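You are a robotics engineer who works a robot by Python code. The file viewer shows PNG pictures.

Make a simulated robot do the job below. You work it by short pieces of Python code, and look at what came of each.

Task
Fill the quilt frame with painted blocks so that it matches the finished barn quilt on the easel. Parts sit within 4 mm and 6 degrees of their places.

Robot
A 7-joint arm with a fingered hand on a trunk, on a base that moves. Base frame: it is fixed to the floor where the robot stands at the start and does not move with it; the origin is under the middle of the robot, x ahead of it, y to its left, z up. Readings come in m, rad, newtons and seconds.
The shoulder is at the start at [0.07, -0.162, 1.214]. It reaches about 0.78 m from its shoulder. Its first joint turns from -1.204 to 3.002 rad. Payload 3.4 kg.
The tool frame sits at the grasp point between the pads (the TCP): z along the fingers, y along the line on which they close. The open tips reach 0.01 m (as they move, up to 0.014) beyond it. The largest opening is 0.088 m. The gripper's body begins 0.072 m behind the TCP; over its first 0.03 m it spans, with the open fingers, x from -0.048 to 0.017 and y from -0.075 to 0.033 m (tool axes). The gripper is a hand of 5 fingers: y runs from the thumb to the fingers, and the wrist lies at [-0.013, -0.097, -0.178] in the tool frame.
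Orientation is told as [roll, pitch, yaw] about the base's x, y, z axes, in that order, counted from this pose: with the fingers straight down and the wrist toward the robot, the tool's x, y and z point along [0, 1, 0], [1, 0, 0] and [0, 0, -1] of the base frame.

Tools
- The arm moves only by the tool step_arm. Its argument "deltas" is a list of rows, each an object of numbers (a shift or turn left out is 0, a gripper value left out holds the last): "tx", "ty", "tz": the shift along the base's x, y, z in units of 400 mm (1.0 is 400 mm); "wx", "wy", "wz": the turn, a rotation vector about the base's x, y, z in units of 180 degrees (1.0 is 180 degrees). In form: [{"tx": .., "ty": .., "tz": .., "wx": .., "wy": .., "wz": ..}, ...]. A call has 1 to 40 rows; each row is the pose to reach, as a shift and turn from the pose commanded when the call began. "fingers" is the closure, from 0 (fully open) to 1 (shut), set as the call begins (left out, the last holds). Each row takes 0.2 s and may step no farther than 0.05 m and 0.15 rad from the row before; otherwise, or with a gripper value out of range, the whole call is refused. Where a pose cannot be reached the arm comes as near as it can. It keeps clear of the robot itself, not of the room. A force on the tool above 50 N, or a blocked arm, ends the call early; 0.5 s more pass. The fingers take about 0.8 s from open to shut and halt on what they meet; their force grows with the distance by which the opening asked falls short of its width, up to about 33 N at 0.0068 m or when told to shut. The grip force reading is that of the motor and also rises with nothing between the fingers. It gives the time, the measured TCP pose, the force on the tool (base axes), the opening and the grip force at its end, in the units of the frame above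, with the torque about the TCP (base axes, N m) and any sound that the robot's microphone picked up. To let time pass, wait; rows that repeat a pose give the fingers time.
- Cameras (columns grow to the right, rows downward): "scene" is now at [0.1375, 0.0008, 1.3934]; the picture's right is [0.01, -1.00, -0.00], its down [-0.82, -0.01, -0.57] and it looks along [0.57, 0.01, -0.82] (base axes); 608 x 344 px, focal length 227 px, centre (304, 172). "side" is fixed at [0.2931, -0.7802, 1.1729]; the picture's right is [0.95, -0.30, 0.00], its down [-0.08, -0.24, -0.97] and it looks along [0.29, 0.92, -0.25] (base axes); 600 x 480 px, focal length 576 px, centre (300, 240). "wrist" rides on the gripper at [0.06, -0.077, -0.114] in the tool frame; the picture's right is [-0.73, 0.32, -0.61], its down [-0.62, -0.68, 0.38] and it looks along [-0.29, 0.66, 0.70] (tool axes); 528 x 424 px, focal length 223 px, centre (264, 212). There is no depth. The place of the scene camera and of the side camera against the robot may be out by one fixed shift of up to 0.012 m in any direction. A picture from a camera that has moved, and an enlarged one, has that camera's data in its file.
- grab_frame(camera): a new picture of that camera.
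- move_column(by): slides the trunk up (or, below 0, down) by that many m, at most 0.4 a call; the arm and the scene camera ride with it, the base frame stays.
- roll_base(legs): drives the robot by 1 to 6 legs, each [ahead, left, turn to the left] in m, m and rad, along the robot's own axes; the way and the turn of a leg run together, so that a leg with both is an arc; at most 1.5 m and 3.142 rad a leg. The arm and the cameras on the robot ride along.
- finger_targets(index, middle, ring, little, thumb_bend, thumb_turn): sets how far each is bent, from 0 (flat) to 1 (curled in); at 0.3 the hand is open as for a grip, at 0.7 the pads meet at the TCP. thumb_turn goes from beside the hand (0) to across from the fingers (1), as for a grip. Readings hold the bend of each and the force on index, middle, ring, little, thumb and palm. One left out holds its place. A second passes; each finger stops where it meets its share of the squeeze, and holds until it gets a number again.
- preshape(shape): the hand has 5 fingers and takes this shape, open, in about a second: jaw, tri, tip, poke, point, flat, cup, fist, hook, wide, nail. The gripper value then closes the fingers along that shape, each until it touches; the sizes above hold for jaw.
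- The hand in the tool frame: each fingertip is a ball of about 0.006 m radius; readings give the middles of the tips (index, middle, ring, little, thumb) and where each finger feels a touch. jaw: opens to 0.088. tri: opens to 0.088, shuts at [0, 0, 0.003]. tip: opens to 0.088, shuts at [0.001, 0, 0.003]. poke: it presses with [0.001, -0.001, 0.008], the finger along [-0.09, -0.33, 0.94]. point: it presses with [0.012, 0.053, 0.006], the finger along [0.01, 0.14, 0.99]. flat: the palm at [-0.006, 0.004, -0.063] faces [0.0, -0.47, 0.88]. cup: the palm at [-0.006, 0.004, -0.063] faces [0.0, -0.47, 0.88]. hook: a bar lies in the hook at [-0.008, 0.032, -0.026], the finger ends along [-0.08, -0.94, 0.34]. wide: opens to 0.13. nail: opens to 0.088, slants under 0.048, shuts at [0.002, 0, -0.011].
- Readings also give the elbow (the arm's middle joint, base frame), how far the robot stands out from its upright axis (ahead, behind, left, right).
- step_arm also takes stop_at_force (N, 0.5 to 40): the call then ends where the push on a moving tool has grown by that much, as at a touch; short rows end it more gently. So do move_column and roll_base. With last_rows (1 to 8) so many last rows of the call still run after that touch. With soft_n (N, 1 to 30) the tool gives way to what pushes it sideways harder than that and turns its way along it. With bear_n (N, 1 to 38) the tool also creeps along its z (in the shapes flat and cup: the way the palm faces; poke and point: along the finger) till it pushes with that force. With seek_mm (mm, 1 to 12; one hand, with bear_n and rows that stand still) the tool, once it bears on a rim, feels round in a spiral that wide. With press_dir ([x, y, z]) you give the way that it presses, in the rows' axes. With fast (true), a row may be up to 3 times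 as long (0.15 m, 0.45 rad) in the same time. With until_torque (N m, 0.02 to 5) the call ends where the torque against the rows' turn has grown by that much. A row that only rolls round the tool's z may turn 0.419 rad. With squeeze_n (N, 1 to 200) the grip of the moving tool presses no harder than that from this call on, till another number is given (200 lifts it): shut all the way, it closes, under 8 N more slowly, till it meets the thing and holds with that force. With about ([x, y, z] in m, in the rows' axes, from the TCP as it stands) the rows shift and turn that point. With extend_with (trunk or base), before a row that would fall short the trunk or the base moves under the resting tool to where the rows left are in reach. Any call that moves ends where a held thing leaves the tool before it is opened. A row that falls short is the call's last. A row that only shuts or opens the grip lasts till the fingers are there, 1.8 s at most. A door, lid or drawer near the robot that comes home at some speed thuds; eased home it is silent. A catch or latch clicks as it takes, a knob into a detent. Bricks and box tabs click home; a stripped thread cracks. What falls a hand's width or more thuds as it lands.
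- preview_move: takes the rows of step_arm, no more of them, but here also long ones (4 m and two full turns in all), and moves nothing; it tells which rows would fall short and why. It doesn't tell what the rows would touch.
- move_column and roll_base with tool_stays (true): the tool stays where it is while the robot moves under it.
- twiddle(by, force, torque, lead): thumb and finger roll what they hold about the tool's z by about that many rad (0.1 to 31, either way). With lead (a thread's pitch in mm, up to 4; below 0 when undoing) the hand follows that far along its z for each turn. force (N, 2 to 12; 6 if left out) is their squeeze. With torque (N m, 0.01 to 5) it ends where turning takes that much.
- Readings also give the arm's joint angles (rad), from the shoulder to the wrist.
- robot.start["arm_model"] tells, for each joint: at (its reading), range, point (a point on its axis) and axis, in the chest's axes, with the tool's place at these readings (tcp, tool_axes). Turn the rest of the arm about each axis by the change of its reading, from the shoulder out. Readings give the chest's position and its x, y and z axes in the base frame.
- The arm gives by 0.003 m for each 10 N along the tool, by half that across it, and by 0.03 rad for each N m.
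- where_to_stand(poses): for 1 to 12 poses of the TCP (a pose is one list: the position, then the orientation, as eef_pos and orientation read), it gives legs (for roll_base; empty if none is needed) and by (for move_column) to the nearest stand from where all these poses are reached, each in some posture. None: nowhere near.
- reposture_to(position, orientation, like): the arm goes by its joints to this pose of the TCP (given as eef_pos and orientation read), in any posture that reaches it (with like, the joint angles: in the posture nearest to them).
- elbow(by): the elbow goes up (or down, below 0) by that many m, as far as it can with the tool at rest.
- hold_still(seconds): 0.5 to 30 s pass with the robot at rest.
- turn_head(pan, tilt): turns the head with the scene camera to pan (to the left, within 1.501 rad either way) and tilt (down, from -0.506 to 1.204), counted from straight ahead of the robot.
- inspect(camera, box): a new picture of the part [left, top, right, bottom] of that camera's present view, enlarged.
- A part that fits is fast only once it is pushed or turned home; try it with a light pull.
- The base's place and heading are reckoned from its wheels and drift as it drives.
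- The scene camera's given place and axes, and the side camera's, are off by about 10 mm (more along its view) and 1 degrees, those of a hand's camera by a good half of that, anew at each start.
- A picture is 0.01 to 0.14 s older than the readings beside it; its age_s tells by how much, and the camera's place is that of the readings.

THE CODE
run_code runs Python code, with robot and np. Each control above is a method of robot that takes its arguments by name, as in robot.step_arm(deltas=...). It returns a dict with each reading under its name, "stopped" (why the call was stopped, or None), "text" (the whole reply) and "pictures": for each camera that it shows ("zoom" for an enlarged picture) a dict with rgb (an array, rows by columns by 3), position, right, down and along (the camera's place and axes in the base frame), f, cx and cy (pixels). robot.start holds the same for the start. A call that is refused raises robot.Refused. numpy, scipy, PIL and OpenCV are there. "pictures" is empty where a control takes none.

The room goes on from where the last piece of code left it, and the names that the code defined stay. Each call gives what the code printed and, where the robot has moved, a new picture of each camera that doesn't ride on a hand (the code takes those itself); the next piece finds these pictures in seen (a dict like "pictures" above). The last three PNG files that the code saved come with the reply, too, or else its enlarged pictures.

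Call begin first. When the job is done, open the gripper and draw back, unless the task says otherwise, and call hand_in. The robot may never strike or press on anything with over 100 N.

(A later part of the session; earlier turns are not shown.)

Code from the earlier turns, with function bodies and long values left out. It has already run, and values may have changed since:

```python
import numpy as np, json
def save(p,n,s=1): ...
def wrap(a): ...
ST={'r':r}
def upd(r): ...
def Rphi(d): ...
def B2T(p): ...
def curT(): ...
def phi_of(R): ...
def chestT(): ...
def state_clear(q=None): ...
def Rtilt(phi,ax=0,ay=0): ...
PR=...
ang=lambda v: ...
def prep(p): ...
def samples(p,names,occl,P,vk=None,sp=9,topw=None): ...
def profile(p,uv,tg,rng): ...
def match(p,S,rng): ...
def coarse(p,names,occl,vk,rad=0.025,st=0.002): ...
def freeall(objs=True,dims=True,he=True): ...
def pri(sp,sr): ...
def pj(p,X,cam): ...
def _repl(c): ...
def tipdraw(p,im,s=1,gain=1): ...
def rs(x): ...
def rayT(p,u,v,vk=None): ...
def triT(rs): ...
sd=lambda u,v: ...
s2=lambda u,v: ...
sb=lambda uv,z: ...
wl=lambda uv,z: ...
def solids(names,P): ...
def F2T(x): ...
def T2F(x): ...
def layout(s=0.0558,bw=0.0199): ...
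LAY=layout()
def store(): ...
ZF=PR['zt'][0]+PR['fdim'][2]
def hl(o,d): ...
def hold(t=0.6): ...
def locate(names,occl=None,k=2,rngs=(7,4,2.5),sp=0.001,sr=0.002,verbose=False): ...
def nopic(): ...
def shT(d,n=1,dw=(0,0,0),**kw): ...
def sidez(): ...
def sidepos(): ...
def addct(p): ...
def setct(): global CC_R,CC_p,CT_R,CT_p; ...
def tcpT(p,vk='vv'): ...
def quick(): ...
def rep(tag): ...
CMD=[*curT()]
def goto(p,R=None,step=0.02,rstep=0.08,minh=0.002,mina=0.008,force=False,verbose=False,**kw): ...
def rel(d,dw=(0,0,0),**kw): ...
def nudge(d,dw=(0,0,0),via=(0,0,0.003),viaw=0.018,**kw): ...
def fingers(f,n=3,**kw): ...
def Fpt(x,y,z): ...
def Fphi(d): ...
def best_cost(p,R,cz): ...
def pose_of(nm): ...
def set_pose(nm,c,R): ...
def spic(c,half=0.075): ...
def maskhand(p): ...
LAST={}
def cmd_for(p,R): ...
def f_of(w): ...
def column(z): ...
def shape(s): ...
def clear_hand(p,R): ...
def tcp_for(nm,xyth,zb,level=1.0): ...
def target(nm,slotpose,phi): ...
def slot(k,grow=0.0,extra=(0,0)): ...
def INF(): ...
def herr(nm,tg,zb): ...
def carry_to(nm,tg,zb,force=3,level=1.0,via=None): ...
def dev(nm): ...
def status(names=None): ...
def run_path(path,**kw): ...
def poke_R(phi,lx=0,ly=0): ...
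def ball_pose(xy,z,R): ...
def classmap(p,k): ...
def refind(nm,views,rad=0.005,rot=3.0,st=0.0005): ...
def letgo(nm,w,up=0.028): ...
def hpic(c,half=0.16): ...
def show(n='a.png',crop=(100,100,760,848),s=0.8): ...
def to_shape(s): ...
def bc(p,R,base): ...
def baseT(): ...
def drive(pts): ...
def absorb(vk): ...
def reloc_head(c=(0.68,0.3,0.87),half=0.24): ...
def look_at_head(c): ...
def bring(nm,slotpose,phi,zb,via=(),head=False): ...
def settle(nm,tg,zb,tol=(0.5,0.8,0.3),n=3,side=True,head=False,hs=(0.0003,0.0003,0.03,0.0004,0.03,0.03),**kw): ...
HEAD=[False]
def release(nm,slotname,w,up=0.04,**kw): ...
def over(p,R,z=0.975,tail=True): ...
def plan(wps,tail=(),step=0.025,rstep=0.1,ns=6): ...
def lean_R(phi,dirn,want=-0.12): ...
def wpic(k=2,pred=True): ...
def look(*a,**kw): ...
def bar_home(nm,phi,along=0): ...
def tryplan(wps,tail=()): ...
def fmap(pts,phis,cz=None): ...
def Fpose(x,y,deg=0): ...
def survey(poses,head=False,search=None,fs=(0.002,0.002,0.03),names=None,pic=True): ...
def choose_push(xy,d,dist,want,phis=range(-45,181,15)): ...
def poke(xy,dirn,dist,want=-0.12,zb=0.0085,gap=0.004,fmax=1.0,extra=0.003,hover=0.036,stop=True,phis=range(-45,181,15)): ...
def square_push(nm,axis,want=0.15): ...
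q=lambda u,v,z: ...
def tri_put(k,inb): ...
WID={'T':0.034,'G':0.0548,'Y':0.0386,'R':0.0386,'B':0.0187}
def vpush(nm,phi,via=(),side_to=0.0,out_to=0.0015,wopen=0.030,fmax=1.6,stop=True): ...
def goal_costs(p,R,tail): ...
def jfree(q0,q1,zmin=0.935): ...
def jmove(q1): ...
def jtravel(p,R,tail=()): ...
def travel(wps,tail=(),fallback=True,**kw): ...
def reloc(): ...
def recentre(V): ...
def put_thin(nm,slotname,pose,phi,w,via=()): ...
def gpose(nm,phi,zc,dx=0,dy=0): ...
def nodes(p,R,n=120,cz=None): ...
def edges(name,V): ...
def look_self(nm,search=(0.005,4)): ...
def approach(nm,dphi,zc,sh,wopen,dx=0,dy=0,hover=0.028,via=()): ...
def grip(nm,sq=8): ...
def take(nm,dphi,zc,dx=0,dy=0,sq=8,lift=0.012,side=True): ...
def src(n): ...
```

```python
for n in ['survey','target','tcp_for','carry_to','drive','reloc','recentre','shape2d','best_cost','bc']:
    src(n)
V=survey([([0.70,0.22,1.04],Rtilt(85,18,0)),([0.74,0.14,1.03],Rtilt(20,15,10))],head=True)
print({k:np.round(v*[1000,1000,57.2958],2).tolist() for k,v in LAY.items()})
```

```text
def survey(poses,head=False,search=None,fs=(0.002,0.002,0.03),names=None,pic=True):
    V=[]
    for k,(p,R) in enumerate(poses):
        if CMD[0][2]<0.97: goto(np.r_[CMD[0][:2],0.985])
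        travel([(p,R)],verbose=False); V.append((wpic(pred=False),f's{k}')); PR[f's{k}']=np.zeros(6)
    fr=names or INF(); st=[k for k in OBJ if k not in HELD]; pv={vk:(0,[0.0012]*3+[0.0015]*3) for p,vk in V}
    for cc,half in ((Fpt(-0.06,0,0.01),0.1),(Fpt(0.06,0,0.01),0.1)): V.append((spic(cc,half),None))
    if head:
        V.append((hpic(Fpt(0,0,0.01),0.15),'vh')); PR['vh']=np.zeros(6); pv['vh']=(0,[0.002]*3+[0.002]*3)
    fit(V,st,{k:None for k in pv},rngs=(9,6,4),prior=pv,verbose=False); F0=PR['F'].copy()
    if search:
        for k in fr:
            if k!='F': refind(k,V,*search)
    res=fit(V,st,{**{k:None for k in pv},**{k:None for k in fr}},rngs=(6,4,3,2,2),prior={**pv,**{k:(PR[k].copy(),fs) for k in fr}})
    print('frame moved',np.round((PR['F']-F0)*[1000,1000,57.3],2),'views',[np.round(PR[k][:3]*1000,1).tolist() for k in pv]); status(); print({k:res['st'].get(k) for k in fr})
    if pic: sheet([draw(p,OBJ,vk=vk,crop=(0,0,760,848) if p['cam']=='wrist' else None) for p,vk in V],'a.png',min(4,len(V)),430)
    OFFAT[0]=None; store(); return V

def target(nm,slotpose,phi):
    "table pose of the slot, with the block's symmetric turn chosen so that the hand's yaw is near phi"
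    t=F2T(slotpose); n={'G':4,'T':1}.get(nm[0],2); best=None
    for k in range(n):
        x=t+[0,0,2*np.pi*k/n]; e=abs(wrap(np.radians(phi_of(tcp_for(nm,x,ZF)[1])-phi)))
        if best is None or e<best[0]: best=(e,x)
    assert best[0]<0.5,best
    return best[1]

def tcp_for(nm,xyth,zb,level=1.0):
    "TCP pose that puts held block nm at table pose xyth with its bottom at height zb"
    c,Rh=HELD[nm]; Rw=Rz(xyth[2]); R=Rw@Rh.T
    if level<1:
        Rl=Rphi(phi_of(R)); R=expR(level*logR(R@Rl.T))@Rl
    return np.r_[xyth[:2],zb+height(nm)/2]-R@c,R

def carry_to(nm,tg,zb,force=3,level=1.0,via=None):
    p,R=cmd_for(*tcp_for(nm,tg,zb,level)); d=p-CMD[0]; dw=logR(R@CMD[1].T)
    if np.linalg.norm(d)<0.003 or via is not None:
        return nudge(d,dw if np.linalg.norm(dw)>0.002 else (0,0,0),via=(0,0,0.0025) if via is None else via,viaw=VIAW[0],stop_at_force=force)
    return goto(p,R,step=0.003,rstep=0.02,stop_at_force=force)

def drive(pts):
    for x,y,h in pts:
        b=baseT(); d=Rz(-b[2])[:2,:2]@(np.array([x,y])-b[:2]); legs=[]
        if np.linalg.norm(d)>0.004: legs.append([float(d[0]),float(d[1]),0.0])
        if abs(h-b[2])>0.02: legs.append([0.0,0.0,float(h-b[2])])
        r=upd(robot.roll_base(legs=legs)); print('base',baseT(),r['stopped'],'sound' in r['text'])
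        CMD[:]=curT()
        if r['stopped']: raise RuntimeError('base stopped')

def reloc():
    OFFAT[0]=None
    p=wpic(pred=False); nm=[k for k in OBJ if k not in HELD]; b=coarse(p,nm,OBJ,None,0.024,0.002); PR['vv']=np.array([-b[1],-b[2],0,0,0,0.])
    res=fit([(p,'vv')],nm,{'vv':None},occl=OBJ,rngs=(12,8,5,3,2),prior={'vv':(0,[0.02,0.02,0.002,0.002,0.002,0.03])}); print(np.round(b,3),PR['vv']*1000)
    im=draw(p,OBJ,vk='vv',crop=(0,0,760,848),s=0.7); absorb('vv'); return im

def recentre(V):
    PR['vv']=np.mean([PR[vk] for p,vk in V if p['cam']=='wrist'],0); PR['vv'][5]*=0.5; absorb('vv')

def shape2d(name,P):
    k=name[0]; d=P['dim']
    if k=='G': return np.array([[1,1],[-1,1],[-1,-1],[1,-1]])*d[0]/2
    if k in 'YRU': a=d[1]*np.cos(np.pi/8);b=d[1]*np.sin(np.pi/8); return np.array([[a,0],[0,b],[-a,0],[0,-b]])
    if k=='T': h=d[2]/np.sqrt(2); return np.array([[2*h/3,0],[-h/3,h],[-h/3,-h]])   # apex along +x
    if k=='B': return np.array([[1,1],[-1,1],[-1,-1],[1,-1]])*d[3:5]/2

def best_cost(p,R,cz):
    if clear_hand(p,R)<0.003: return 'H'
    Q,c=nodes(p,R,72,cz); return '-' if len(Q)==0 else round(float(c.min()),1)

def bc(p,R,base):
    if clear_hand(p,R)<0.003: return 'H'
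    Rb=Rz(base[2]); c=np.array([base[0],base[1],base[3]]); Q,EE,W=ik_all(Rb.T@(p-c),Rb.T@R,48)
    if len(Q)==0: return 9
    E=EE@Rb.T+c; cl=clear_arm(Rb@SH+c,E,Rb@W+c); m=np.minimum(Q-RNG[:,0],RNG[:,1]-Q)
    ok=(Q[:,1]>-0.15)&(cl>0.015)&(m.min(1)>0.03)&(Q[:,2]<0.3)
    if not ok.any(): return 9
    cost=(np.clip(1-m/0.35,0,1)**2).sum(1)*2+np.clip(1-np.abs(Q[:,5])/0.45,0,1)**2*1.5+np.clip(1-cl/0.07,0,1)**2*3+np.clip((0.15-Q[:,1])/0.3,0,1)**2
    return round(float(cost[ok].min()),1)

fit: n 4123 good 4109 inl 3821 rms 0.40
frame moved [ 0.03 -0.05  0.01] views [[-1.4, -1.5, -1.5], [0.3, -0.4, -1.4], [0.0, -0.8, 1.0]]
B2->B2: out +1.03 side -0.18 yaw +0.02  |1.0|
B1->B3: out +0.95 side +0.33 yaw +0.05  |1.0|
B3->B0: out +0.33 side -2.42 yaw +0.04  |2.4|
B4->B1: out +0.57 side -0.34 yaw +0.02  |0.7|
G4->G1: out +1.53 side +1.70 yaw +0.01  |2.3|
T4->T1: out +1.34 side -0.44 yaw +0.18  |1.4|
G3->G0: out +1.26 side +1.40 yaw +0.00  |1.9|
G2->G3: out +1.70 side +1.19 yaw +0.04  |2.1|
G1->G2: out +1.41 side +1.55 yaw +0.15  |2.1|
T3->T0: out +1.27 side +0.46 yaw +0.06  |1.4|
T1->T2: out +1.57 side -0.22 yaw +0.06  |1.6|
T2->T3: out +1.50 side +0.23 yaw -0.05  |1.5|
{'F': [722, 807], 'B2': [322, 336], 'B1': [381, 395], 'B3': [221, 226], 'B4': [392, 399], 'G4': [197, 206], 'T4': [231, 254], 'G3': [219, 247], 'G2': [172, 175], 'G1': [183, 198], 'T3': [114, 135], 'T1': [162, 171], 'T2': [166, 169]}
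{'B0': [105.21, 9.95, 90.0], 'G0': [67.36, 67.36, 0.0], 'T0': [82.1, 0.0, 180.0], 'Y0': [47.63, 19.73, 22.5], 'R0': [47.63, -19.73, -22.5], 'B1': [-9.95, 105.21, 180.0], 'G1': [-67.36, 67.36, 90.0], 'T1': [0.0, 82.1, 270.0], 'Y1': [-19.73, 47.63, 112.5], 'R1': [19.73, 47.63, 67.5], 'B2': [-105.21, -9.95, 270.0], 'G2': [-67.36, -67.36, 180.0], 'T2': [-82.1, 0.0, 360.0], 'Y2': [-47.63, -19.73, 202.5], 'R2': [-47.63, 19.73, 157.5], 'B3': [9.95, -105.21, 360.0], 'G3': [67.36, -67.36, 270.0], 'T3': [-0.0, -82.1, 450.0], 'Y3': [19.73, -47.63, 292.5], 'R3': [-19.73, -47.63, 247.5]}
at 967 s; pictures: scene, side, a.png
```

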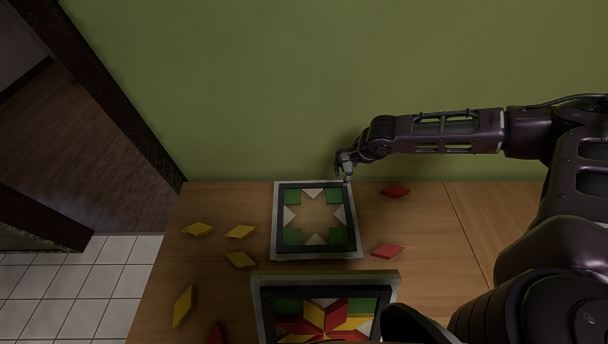

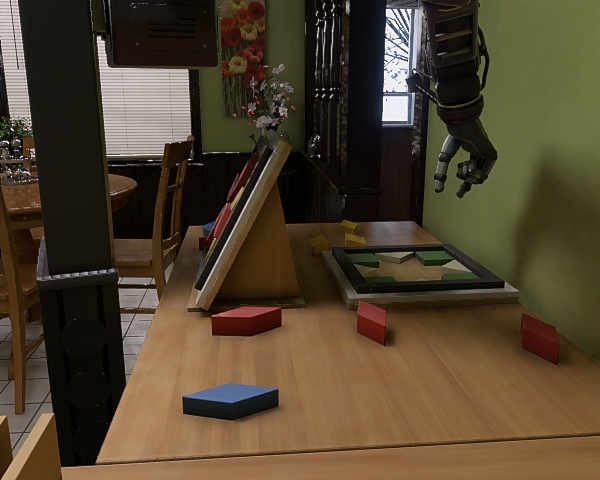

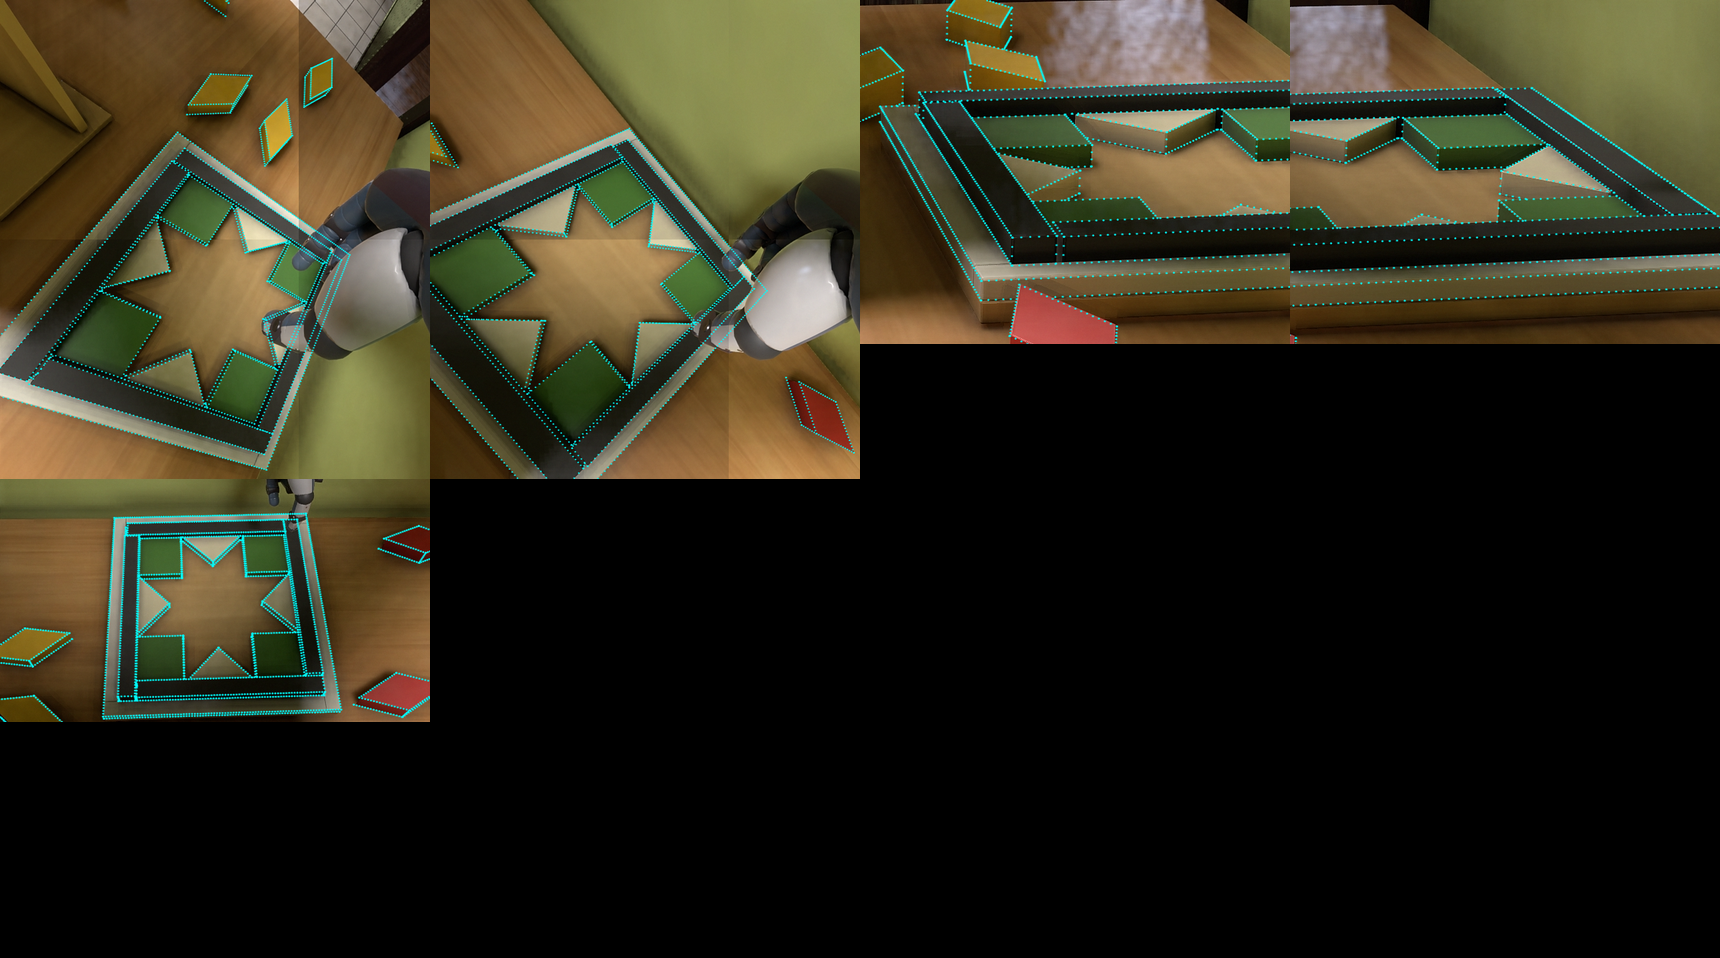

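```python
print(baseT(), chestT() if False else '')
stands={'now':(0.255,0.229,0.30,1.365),'L':(0.176,0.313,0.9,1.40),'L2':(0.24,0.40,0.5,1.38),'L3':(0.255,0.45,0.3,1.38)}
for nm in ['Y1','Y2','Y3','Y4','R4','R1','R2','R3']:
    th=np.degrees(PR[nm][2]); print(nm,np.round(PR[nm][:2],3),round(th))
    for d in (67.5,-67.5,112.5,-112.5):
        ph=(th+d+180)%360-180; p=np.r_[PR[nm][:2],0.858+0.02]
        print('   d',d,'phi %.0f'%ph,{k:bc(p,Rphi(ph),b) for k,b in stands.items()})
for sl in ['Y0','Y1','Y2','Y3','R0','R1','R2','R3']:
    t=F2T(LAY[sl]); th=np.degrees(t[2]); print(sl)
    for d in (67.5,-67.5,112.5,-112.5):
        ph=(th+d+180)%360-180; p=np.r_[t[:2],ZF+0.025]
        print('   d',d,'phi %.0f'%ph,{k:bc(p,Rphi(ph),b) for k,b in stands.items()})
```

```text
[0.2547 0.2289 0.2966] 
Y1 [0.659 0.563] 94
   d 67.5 phi 162 {'now': 9, 'L': 9, 'L2': 0.1, 'L3': 0.1}
   d -67.5 phi 27 {'now': 9, 'L': 0.0, 'L2': 0.0, 'L3': 0.0}
   d 112.5 phi -153 {'now': 9, 'L': 9, 'L2': 9, 'L3': 9}
   d -112.5 phi -18 {'now': 9, 'L': 0.1, 'L2': 1.3, 'L3': 1.8}
Y2 [0.65  0.432] 106
   d 67.5 phi 173 {'now': 9, 'L': 0.1, 'L2': 0.0, 'L3': 0.0}
   d -67.5 phi 38 {'now': 0.5, 'L': 0.5, 'L2': 0.5, 'L3': 0.5}
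   d 112.5 phi -142 {'now': 9, 'L': 1.0, 'L2': 0.5, 'L3': 0.7}
   d -112.5 phi -7 {'now': 2.8, 'L': 0.6, 'L2': 2.0, 'L3': 2.0}
Y3 [0.569 0.42 ] 74
   d 67.5 phi 141 {'now': 0.0, 'L': 0.0, 'L2': 0.0, 'L3': 0.0}
   d -67.5 phi 6 {'now': 9, 'L': 9, 'L2': 9, 'L3': 9}
   d 112.5 phi -174 {'now': 1.9, 'L': 0.0, 'L2': 0.0, 'L3': 0.0}
   d -112.5 phi -39 {'now': 9, 'L': 1.9, 'L2': 9, 'L3': 9}
Y4 [0.457 0.544] -10
   d 67.5 phi 58 {'now': 9, 'L': 0.9, 'L2': 1.2, 'L3': 0.6}
   d -67.5 phi -77 {'now': 9, 'L': 1.5, 'L2': 9, 'L3': 9}
   d 112.5 phi 103 {'now': 9, 'L': 0.6, 'L2': 0.8, 'L3': 1.3}
   d -112.5 phi -122 {'now': 9, 'L': 0.3, 'L2': 1.1, 'L3': 2.0}
R4 [0.374 0.443] 9
   d 67.5 phi 76 {'now': 9, 'L': 9, 'L2': 9, 'L3': 9}
   d -67.5 phi -59 {'now': 9, 'L': 2.2, 'L2': 9, 'L3': 9}
   d 112.5 phi 121 {'now': 'H', 'L': 'H', 'L2': 'H', 'L3': 'H'}
   d -112.5 phi -104 {'now': 9, 'L': 0.2, 'L2': 1.5, 'L3': 2.6}
R1 [ 0.791 -0.071] 89
   d 67.5 phi 156 {'now': 'H', 'L': 'H', 'L2': 'H', 'L3': 'H'}
   d -67.5 phi 21 {'now': 0.0, 'L': 9, 'L2': 9, 'L3': 9}
   d 112.5 phi -159 {'now': 'H', 'L': 'H', 'L2': 'H', 'L3': 'H'}
   d -112.5 phi -24 {'now': 0.0, 'L': 9, 'L2': 0.3, 'L3': 9}
R2 [ 0.591 -0.   ] 98
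   d 67.5 phi 165 {'now': 0.0, 'L': 0.2, 'L2': 0.0, 'L3': 0.7}
   d -67.5 phi 30 {'now': 0.0, 'L': 0.1, 'L2': 0.0, 'L3': 0.2}
   d 112.5 phi -150 {'now': 0.2, 'L': 0.0, 'L2': 0.0, 'L3': 0.0}
   d -112.5 phi -15 {'now': 'H', 'L': 'H', 'L2': 'H', 'L3': 'H'}
R3 [0.423 0.018] 15
   d 67.5 phi 82 {'now': 'H', 'L': 'H', 'L2': 'H', 'L3': 'H'}
   d -67.5 phi -53 {'now': 'H', 'L': 'H', 'L2': 'H', 'L3': 'H'}
   d 112.5 phi 127 {'now': 0.0, 'L': 0.3, 'L2': 0.2, 'L3': 0.2}
   d -112.5 phi -98 {'now': 'H', 'L': 'H', 'L2': 'H', 'L3': 'H'}
Y0
   d 67.5 phi 92 {'now': 0.2, 'L': 0.2, 'L2': 0.2, 'L3': 0.2}
   d -67.5 phi -43 {'now': 1.1, 'L': 0.0, 'L2': 0.2, 'L3': 0.0}
   d 112.5 phi 137 {'now': 'H', 'L': 'H', 'L2': 'H', 'L3': 'H'}
   d -112.5 phi -88 {'now': 1.7, 'L': 0.1, 'L2': 0.6, 'L3': 0.5}
Y1
   d 67.5 phi -178 {'now': 1.0, 'L': 0.8, 'L2': 0.7, 'L3': 1.0}
   d -67.5 phi 47 {'now': 0.0, 'L': 0.0, 'L2': 0.1, 'L3': 0.5}
   d 112.5 phi -133 {'now': 1.7, 'L': 0.2, 'L2': 0.6, 'L3': 0.7}
   d -112.5 phi 2 {'now': 1.4, 'L': 0.5, 'L2': 0.5, 'L3': 0.6}
Y2
   d 67.5 phi -88 {'now': 1.9, 'L': 0.1, 'L2': 0.9, 'L3': 1.1}
   d -67.5 phi 137 {'now': 0.0, 'L': 0.0, 'L2': 0.0, 'L3': 0.0}
   d 112.5 phi -43 {'now': 4.2, 'L': 1.5, 'L2': 1.9, 'L3': 1.4}
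   d -112.5 phi 92 {'now': 0.0, 'L': 0.0, 'L2': 0.0, 'L3': 0.0}
Y3
   d 67.5 phi 2 {'now': 0.0, 'L': 0.0, 'L2': 0.0, 'L3': 0.0}
   d -67.5 phi -133 {'now': 2.3, 'L': 0.9, 'L2': 1.1, 'L3': 1.4}
   d 112.5 phi 47 {'now': 0.0, 'L': 0.0, 'L2': 0.1, 'L3': 0.1}
   d -112.5 phi -178 {'now': 'H', 'L': 'H', 'L2': 'H', 'L3': 'H'}
R0
   d 67.5 phi 47 {'now': 0.0, 'L': 0.0, 'L2': 0.1, 'L3': 0.1}
   d -67.5 phi -88 {'now': 1.5, 'L': 0.0, 'L2': 0.3, 'L3': 0.4}
   d 112.5 phi 92 {'now': 0.2, 'L': 0.2, 'L2': 0.2, 'L3': 0.2}
   d -112.5 phi -133 {'now': 'H', 'L': 'H', 'L2': 'H', 'L3': 'H'}
R1
   d 67.5 phi 137 {'now': 1.7, 'L': 2.0, 'L2': 1.7, 'L3': 1.8}
   d -67.5 phi 2 {'now': 0.2, 'L': 0.0, 'L2': 0.0, 'L3': 0.0}
   d 112.5 phi -178 {'now': 9, 'L': 9, 'L2': 9, 'L3': 9}
   d -112.5 phi -43 {'now': 1.5, 'L': 0.0, 'L2': 0.7, 'L3': 0.5}
R2
   d 67.5 phi -133 {'now': 1.1, 'L': 0.1, 'L2': 0.4, 'L3': 0.6}
   d -67.5 phi 92 {'now': 0.0, 'L': 0.0, 'L2': 0.0, 'L3': 0.0}
   d 112.5 phi -88 {'now': 1.8, 'L': 0.2, 'L2': 1.3, 'L3': 1.4}
   d -112.5 phi 47 {'now': 0.2, 'L': 0.2, 'L2': 0.3, 'L3': 0.7}
R3
   d 67.5 phi -43 {'now': 2.6, 'L': 0.1, 'L2': 0.2, 'L3': 0.2}
   d -67.5 phi -178 {'now': 1.0, 'L': 1.0, 'L2': 1.0, 'L3': 1.3}
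   d 112.5 phi 2 {'now': 0.7, 'L': 0.4, 'L2': 0.5, 'L3': 0.7}
   d -112.5 phi 137 {'now': 0.2, 'L': 0.3, 'L2': 0.2, 'L3': 0.4}
at 967 s; pictures: none, as the robot has not moved
```

```python
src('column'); 
travel([([0.68,0.10,1.19],Rphi(30))]); print(chestT(), ST['r']['elbow'] if 'elbow' in ST['r'] else ST['r'].keys())
```

```text
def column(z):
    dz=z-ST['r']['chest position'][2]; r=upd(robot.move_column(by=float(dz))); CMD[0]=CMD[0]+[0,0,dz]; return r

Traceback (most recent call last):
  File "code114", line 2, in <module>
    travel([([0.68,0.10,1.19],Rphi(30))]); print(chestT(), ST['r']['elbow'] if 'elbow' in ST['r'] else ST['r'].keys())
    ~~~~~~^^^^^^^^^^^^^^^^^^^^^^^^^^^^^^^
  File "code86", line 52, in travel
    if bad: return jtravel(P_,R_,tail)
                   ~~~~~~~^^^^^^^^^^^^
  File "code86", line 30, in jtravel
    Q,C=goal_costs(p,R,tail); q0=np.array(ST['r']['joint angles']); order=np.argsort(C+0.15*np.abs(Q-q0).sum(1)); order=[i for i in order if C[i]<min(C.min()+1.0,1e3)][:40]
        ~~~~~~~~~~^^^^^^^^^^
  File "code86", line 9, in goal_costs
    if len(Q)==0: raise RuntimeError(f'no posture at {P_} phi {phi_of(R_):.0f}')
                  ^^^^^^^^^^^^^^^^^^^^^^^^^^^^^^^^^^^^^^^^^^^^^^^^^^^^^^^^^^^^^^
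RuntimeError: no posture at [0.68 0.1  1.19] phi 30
at 967 s; pictures: none, as the robot has not moved
```

```python
print(CMD[0],phi_of(CMD[1]),ST['r']['chest position'],list(ST['r'].keys()))
for p in ([0.74,0.14,1.10],[0.74,0.14,1.13],[0.70,0.14,1.12],[0.72,0.2,1.15]):
    print(p,[best_cost(np.array(p),R,ST['r']['chest position'][2]) for R in (Rtilt(20,15,10),Rtilt(20,35,0),Rtilt(50,30,10))])
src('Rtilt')
```

```text
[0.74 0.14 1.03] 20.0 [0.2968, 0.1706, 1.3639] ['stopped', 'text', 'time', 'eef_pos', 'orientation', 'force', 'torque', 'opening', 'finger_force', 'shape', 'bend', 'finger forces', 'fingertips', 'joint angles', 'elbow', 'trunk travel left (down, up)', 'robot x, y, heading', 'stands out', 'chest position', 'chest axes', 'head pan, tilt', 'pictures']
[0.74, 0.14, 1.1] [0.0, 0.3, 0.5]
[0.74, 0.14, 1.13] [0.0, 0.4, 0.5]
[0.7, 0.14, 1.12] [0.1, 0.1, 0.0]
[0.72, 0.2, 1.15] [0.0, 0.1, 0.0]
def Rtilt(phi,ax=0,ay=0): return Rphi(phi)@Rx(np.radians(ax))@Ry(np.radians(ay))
at 967 s; pictures: none, as the robot has not moved
```

```python
travel([([0.72,0.2,1.15],Rtilt(20,15,10))]); column(1.43); print(curT()[0],B2T(np.array(ST['r']['elbow'])),state_clear())
drive([(0.176,0.313,0.30),(0.176,0.313,0.9)])
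upd(robot.turn_head(pan=-0.75,tilt=0.95)); HEAD[0]=False
print(curT()[0],phi_of(curT()[1]),state_clear())
```

```text
1 legs; at [0.7197 0.1992 1.1494] phi 20.1 err [0.3 0.8 0.6] q [1.682, 1.077, -1.799, 2.161, 1.258, -1.115, 1.187] clr [0.089 0.128] chz 1.3671
[0.7195 0.2001 1.2114] [ 0.6064 -0.1002  1.4397] (np.float64(0.08892666452848864), np.float64(0.12766242130799882))
base [0.1812 0.3109 0.2896] None False
base [0.1728 0.3133 0.8956] None False
[0.5715 0.553  1.2132] 54.63517897304544 (np.float64(0.22834922634134572), np.float64(0.15158226695138416))
at 975 s; pictures: scene, side
```

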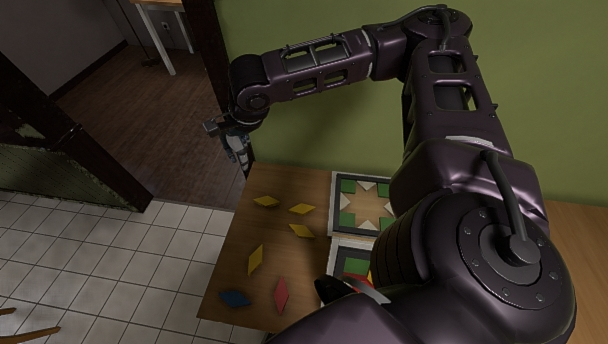

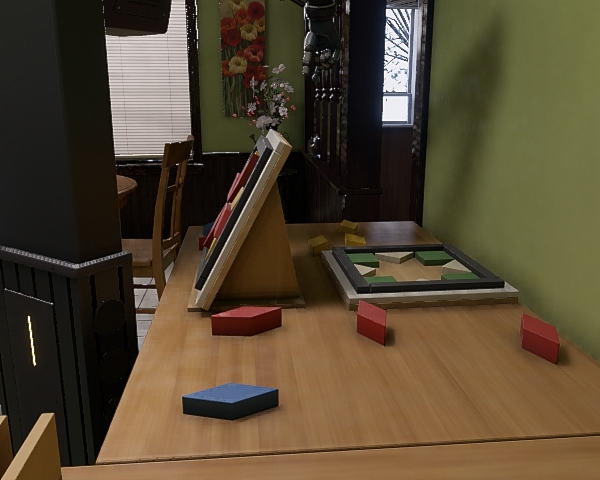

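```python
column(1.39)
travel([([0.69,0.33,1.06],Rtilt(30,15,10))]); im=reloc(); save(im,'b.png')
V=survey([([0.70,0.22,1.04],Rtilt(85,18,0)),([0.74,0.14,1.03],Rtilt(20,15,10))],head=False); recentre(V); print(baseT())
```

```text
posture differs [1.545, 1.426, -1.707, 2.244, 1.21, -1.112, 1.098] [ 0.5694  1.3482 -0.7326  2.2188  1.1007 -1.2153  1.0284]
posture differs [1.51, 1.491, -1.714, 2.239, 1.192, -1.072, 1.082] [ 0.321   1.3864 -0.5229  2.2103  1.0888 -1.1661  1.0113]
posture differs [1.48, 1.548, -1.721, 2.225, 1.18, -1.03, 1.052] [ 0.0072  1.4099 -0.2485  2.1952  1.0796 -1.1143  0.9928]
posture differs [0.108, 1.628, -0.429, 2.206, 1.171, -0.934, 1.07] [-0.3616  1.5445 -0.0105  2.1736  1.0822 -0.9301  1.0565]
6 legs; at [0.6903 0.33   1.0595] phi 30.3 err [-0.3  0.   0.5] q [-0.197, 1.963, -0.623, 2.073, 1.028, -0.332, 1.342] clr [0.115 0.145] chz 1.3605
fit: n 732 good 718 inl 665 rms 0.38
[ 0.485  0.002 -0.002] [-0.4617  3.2255  0.6992  1.791  -0.1056  9.6166]
fit: n 3371 good 3349 inl 3087 rms 0.39
frame moved [-0.04 -0.05 -0.01] views [[0.9, 1.9, 0.3], [-0.4, 2.2, 0.3]]
B2->B2: out +1.05 side -0.18 yaw +0.00  |1.1|
B1->B3: out +0.96 side +0.69 yaw +0.02  |1.2|
B3->B0: out +0.36 side -2.43 yaw +0.03  |2.5|
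B4->B1: out +0.48 side -0.25 yaw +0.05  |0.5|
G4->G1: out +1.52 side +1.67 yaw +0.05  |2.3|
T4->T1: out +1.25 side -0.52 yaw +0.16  |1.4|
G3->G0: out +1.24 side +1.34 yaw -0.02  |1.8|
G2->G3: out +1.73 side +1.21 yaw +0.10  |2.1|
G1->G2: out +1.48 side +1.81 yaw +0.13  |2.3|
T3->T0: out +1.28 side +0.36 yaw +0.07  |1.3|
T1->T2: out +1.59 side -0.28 yaw +0.04  |1.6|
T2->T3: out +1.59 side +0.29 yaw -0.00  |1.6|
{'F': [530, 614], 'B2': [264, 274], 'B1': [341, 343], 'B3': [176, 179], 'B4': [337, 338], 'G4': [168, 174], 'T4': [201, 223], 'G3': [179, 206], 'G2': [135, 136], 'G1': [166, 173], 'T3': [86, 106], 'T1': [134, 158], 'T2': [132, 138]}
[0.1717 0.3136 0.9054]
at 993 s; pictures: scene, side, b.png, a.png
```

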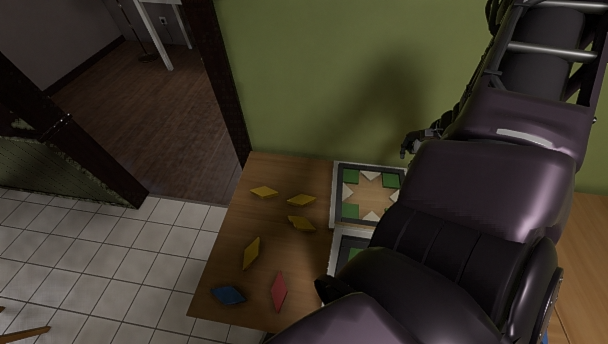

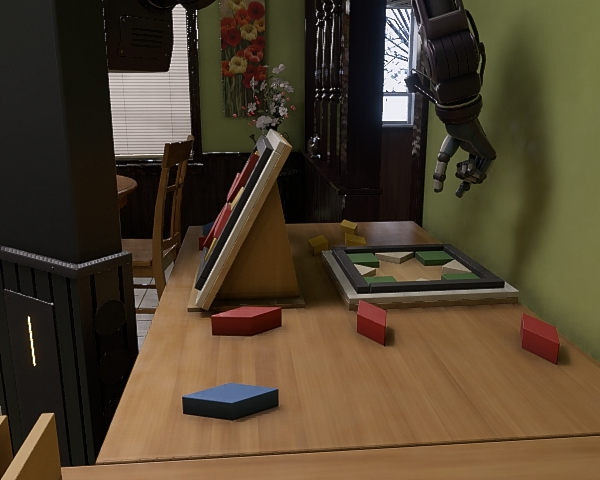

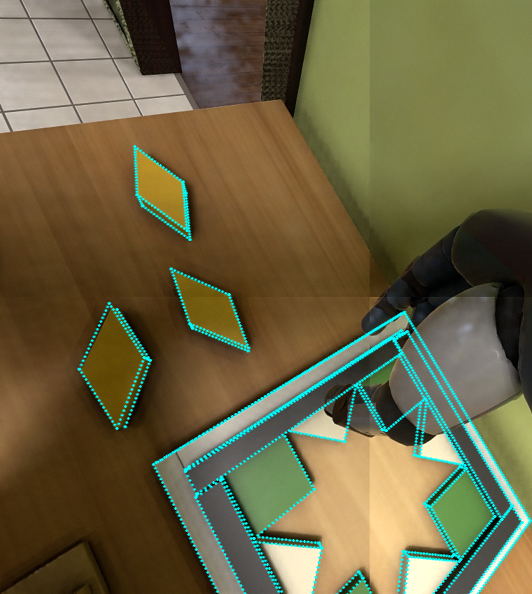

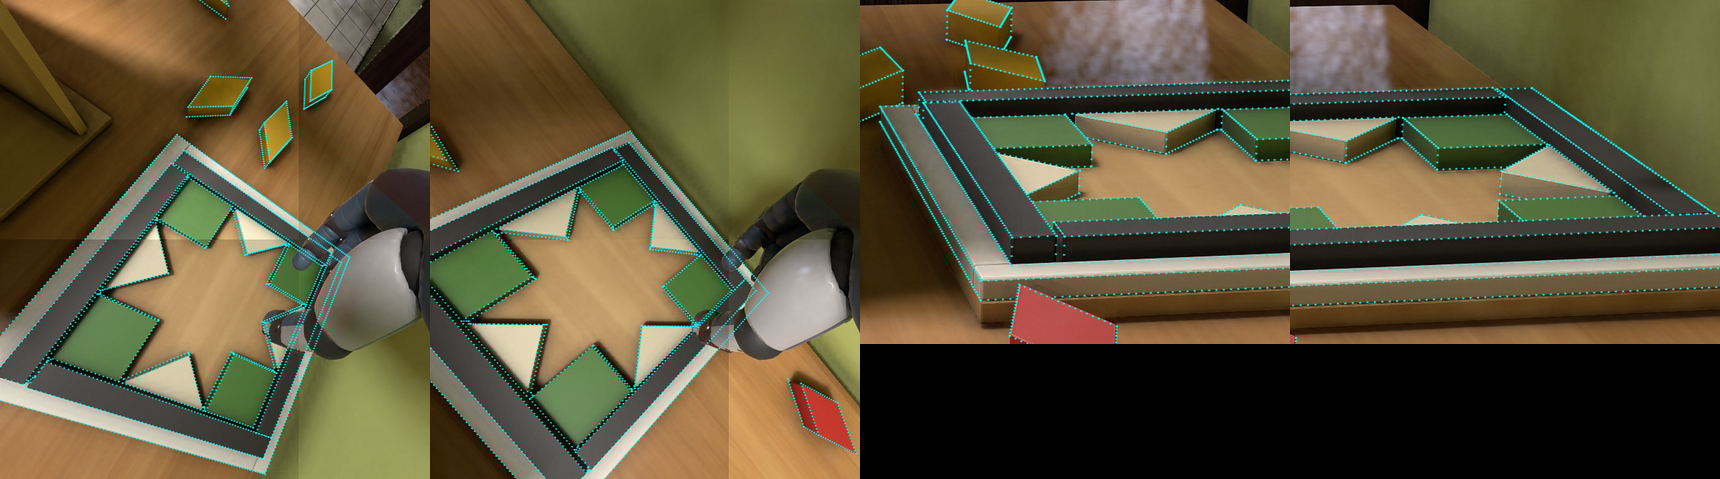

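```python
print(WID)
def DX(dphi): return 0.0015 if abs(wrap(np.radians(2*(dphi+67.5))))<0.1 else -0.002
approach('Y1',-67.5,0.0145,'tri',0.052,dx=DX(-67.5),via=[([0.69,0.38,1.0],27)]); show('a.png'); print(np.round(np.array(ST['r']['fingertips'])*1000,1))
```

```text
{'T': 0.034, 'G': 0.0548, 'Y': 0.0386, 'R': 0.0386, 'B': 0.0187}
self Y1 d [ 0.44 -0.17 -0.17] [58, 61] 
open 0.0527 q [1.171, 0.761, -2.032, 1.613, 0.368, -1.005, 1.995] clr [0.148 0.104]
[[  6.5  31.    3.7]
 [ -6.8  30.5   3.2]
 [-20.9  -5.7 -46.3]
 [-29.6  -6.9 -51.8]
 [ -1.  -31.8   3.4]]
at 1004 s; pictures: scene, side, a.png
```

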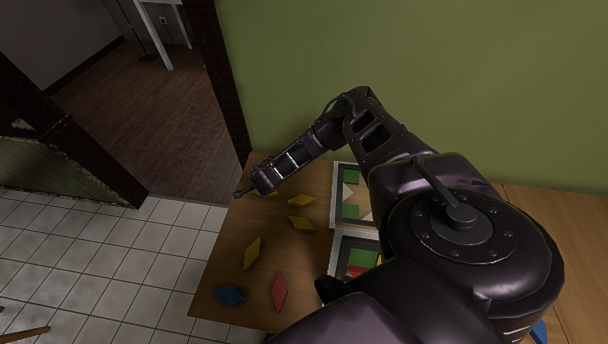

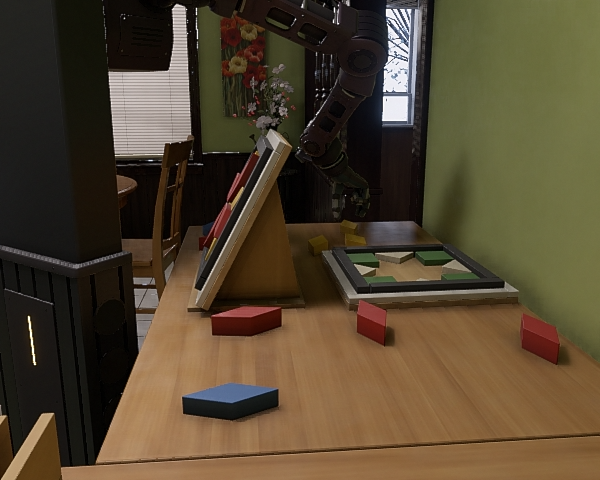

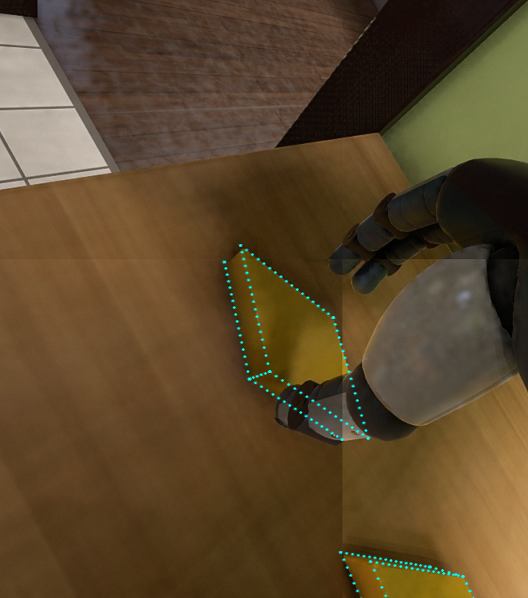

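```python
def DX(dphi): return 0.004 if abs(wrap(np.radians(2*(dphi+67.5))))<0.1 else -0.0028
take('Y1',-67.5,0.0145,dx=DX(-67.5),sq=6); show('a.png'); print(np.round(np.array(ST['r']['fingertips'])*1000,1))
```

```text
grip: opening 0.0336 force 6.3 [3.0, 2.8, 0.1, 0.0, 5.9, 0.0] F [0.34, -0.15, 0.31]
self Y1 d [-0.96  0.55  0.02] [29, 45] BAD
in hand [-3.1 -0.6  8. ] yaw 67.32
self Y1 held at [-3.3 -0.9  8. ] tilt [0.56 1.49] [46, 47] 
lifted: opening 0.0336 [2.9, 2.8, 0.0, 0.0, 5.9, 0.0] ['touch: [[0.0083, 0.0186, 0.003], [-0.007, 0.018, 0.0032], -, -, [0.0004, -0.0216, 0.0035]]']
[[  7.9  22.2   3.3]
 [ -7.5  22.1   3.9]
 [-20.6  -4.4 -55.4]
 [-31.7  -4.7 -58.3]
 [ -0.5 -26.8   3. ]]
at 1010 s; pictures: scene, side, a.png
```

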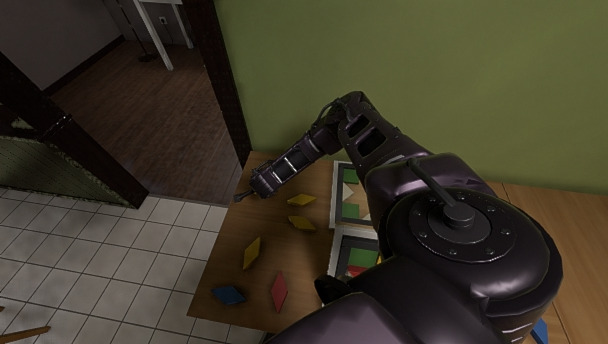

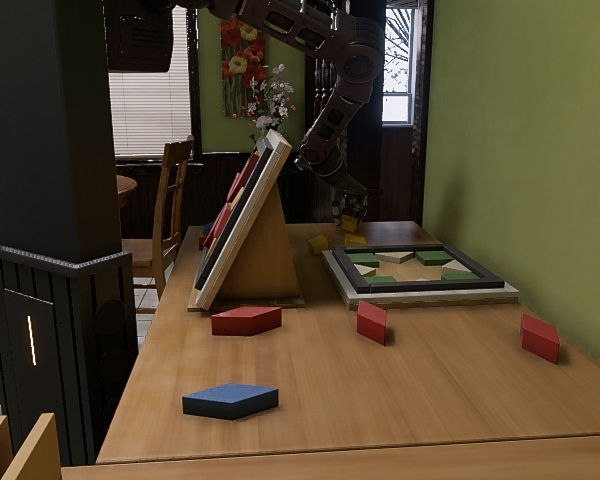

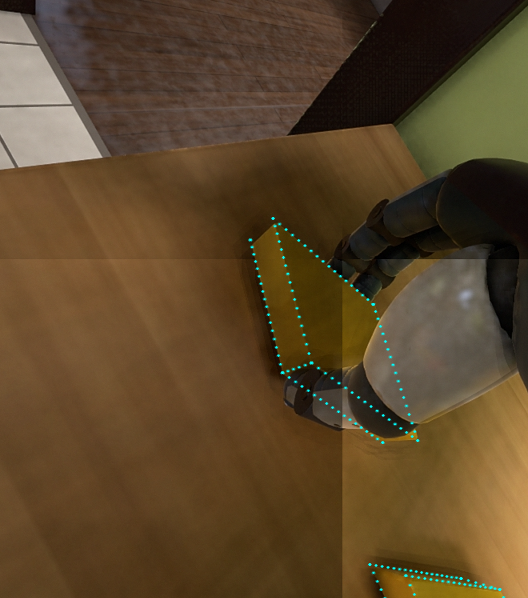

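```python
tg=bring('Y1',slot('Y1',0.02),47,ZF+0.023,via=[([0.68,0.40,1.0],35)])
assert not LAST['bad']
ok=settle('Y1',tg,ZF+0.0135,tol=(0.6,1,0.6),n=3); show('a.png')
```

```text
posture differs [0.761, 1.541, -1.658, 2.072, 0.051, -0.677, 1.707] [-0.4036  1.6483 -0.4813  2.1382  0.0847 -0.6752  1.7444]
posture differs [0.744, 1.548, -1.742, 2.009, -0.134, -0.593, 1.847] [-0.4791  1.7582 -0.557   2.1247 -0.1734 -0.6076  2.0357]
posture differs [0.7, 1.569, -1.778, 1.963, -0.325, -0.532, 1.99] [-0.5056  1.8224 -0.656   2.102  -0.4303 -0.5833  2.2875]
posture differs [0.668, 1.602, -1.808, 1.932, -0.515, -0.482, 2.142] [-0.4819  1.8468 -0.7744  2.0702 -0.6536 -0.5757  2.4735]
posture differs [0.648, 1.625, -1.85, 1.89, -0.733, -0.456, 2.32] [-0.4956  1.8656 -0.8573  2.0298 -0.8699 -0.5962  2.656 ]
posture differs [0.644, 1.627, -1.848, 1.892, -0.74, -0.456, 2.327] [-0.4956  1.8656 -0.8573  2.0298 -0.8699 -0.5962  2.656 ]
posture differs [0.642, 1.625, -1.848, 1.887, -0.754, -0.454, 2.34] [-0.4956  1.8656 -0.8573  2.0298 -0.8699 -0.5962  2.656 ]
posture differs [0.639, 1.625, -1.843, 1.89, -0.749, -0.454, 2.337] [-0.5948  1.8934 -0.7954  2.0298 -0.8904 -0.6328  2.7083]
at [0.6772 0.2571 0.9134] phi 46.5 q [0.548, 1.419, -1.876, 1.66, -0.929, -0.531, 2.573] clr [0.042 0.072] chz 1.4111
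look: off [-0.6 -1.1 -0.3] rot [ 0.27  0.03 -0.11] sd [0.04 0.05 0.07] inl [579 647] F [79, 81] | held Y1 at [-2.8 -1.4  8.1] slip [ 0.49 -0.49  0.07] [-1.11 -0.28  1.15] tilt [ 0.91 -0.94] [86, 96]
hover err [-1.3  -1.09 -0.36 -1.23  0.91 -0.94]
  Y1 z13.5 err [ 0.87  0.2   0.79 -0.29 -0.4   0.28] inhand [-2.9 -1.3  8. ] F [0.3, -0.1, 0.2] ff [3.2 2.8 6. ] fit [87, 95] [54, 55]
  Y1 z13.5 err [ 0.6  -0.43 -0.37  0.37 -0.41 -0.18] inhand [-3.  -1.4  8.1] F [-0.7, 0.6, -0.3] ff [2.7 2.6 5.3] fit [88, 94] [50, 53]
  Y1 z13.5 err [-0.62  0.06  0.13  0.39  0.09 -0.01] inhand [-3.  -1.4  8.1] F [0.6, -0.6, 0.2] ff [2.8 2.6 5.4] fit [90, 96] [49, 52]
at 1040 s; pictures: scene, side, a.png
```

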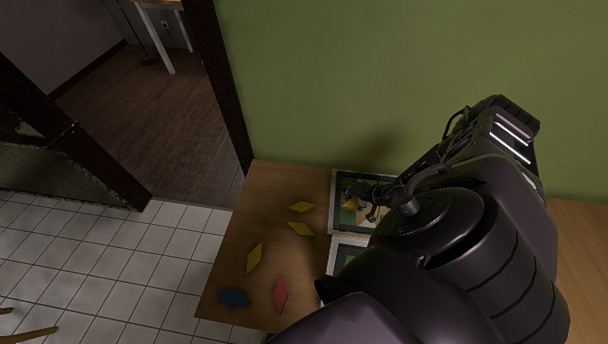

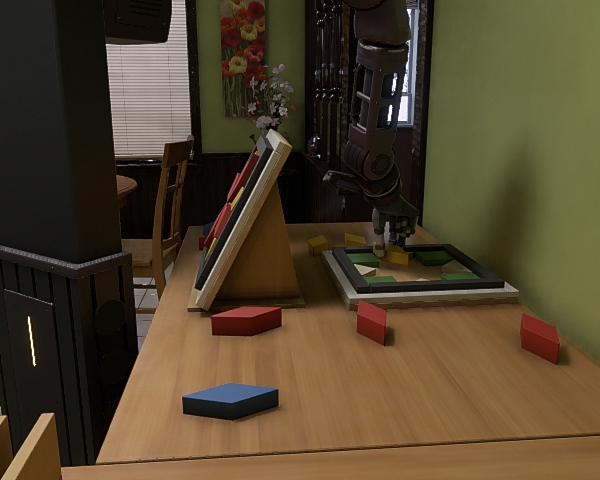

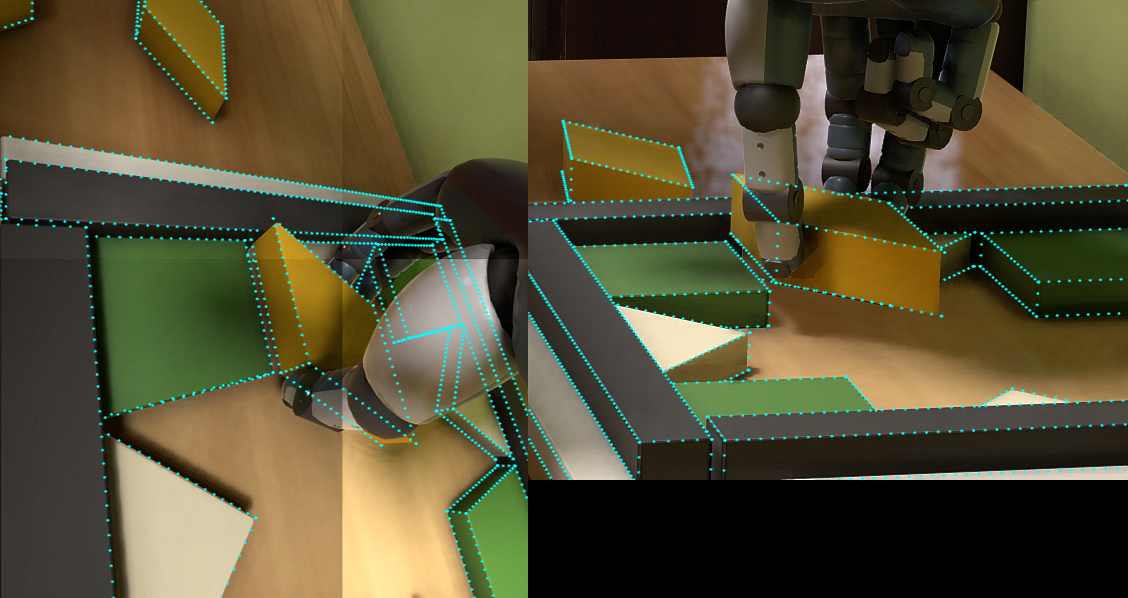

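```python
ok=settle('Y1',tg,ZF+0.0065,tol=(0.7,1,0.6),n=2); e=herr('Y1',tg,ZF); print(ok,e); show('b.png')
if ok and e[2]<8 and max(abs(e[4:]))<2.5 and np.hypot(*e[:2])<1.0: release('Y1','Y1',0.045); show('a.png')
```

```text
Y1 z6.5 err [ 0.16  0.05 -0.12 -0.17  0.06  0.21] inhand [-3.  -1.5  8.1] F [-0.2, -0.3, -0.6] ff [2.9 2.6 5.4] fit [70, 79] [50, 53]
True [ 0.1596  0.0506  6.383  -0.1679  0.0637  0.2053]
open 0.0441 [0.0, 0.0, 0.0, 0.0, 0.0, 0.1] [-0.6, -0.3, -0.1]
look: off [ 0.6 -1.3  0.6] rot [ 0.3  -0.17  0.17] sd [0.04 0.05 0.08] inl [1197 1374] F [129, 165] | Y1 d [-1.66 -1.02 -0.2 ] [108, 134]
Y1->Y1: out +0.02 side +1.92 yaw -0.37  |1.9|
at 1045 s; pictures: scene, side, b.png, a.png
```

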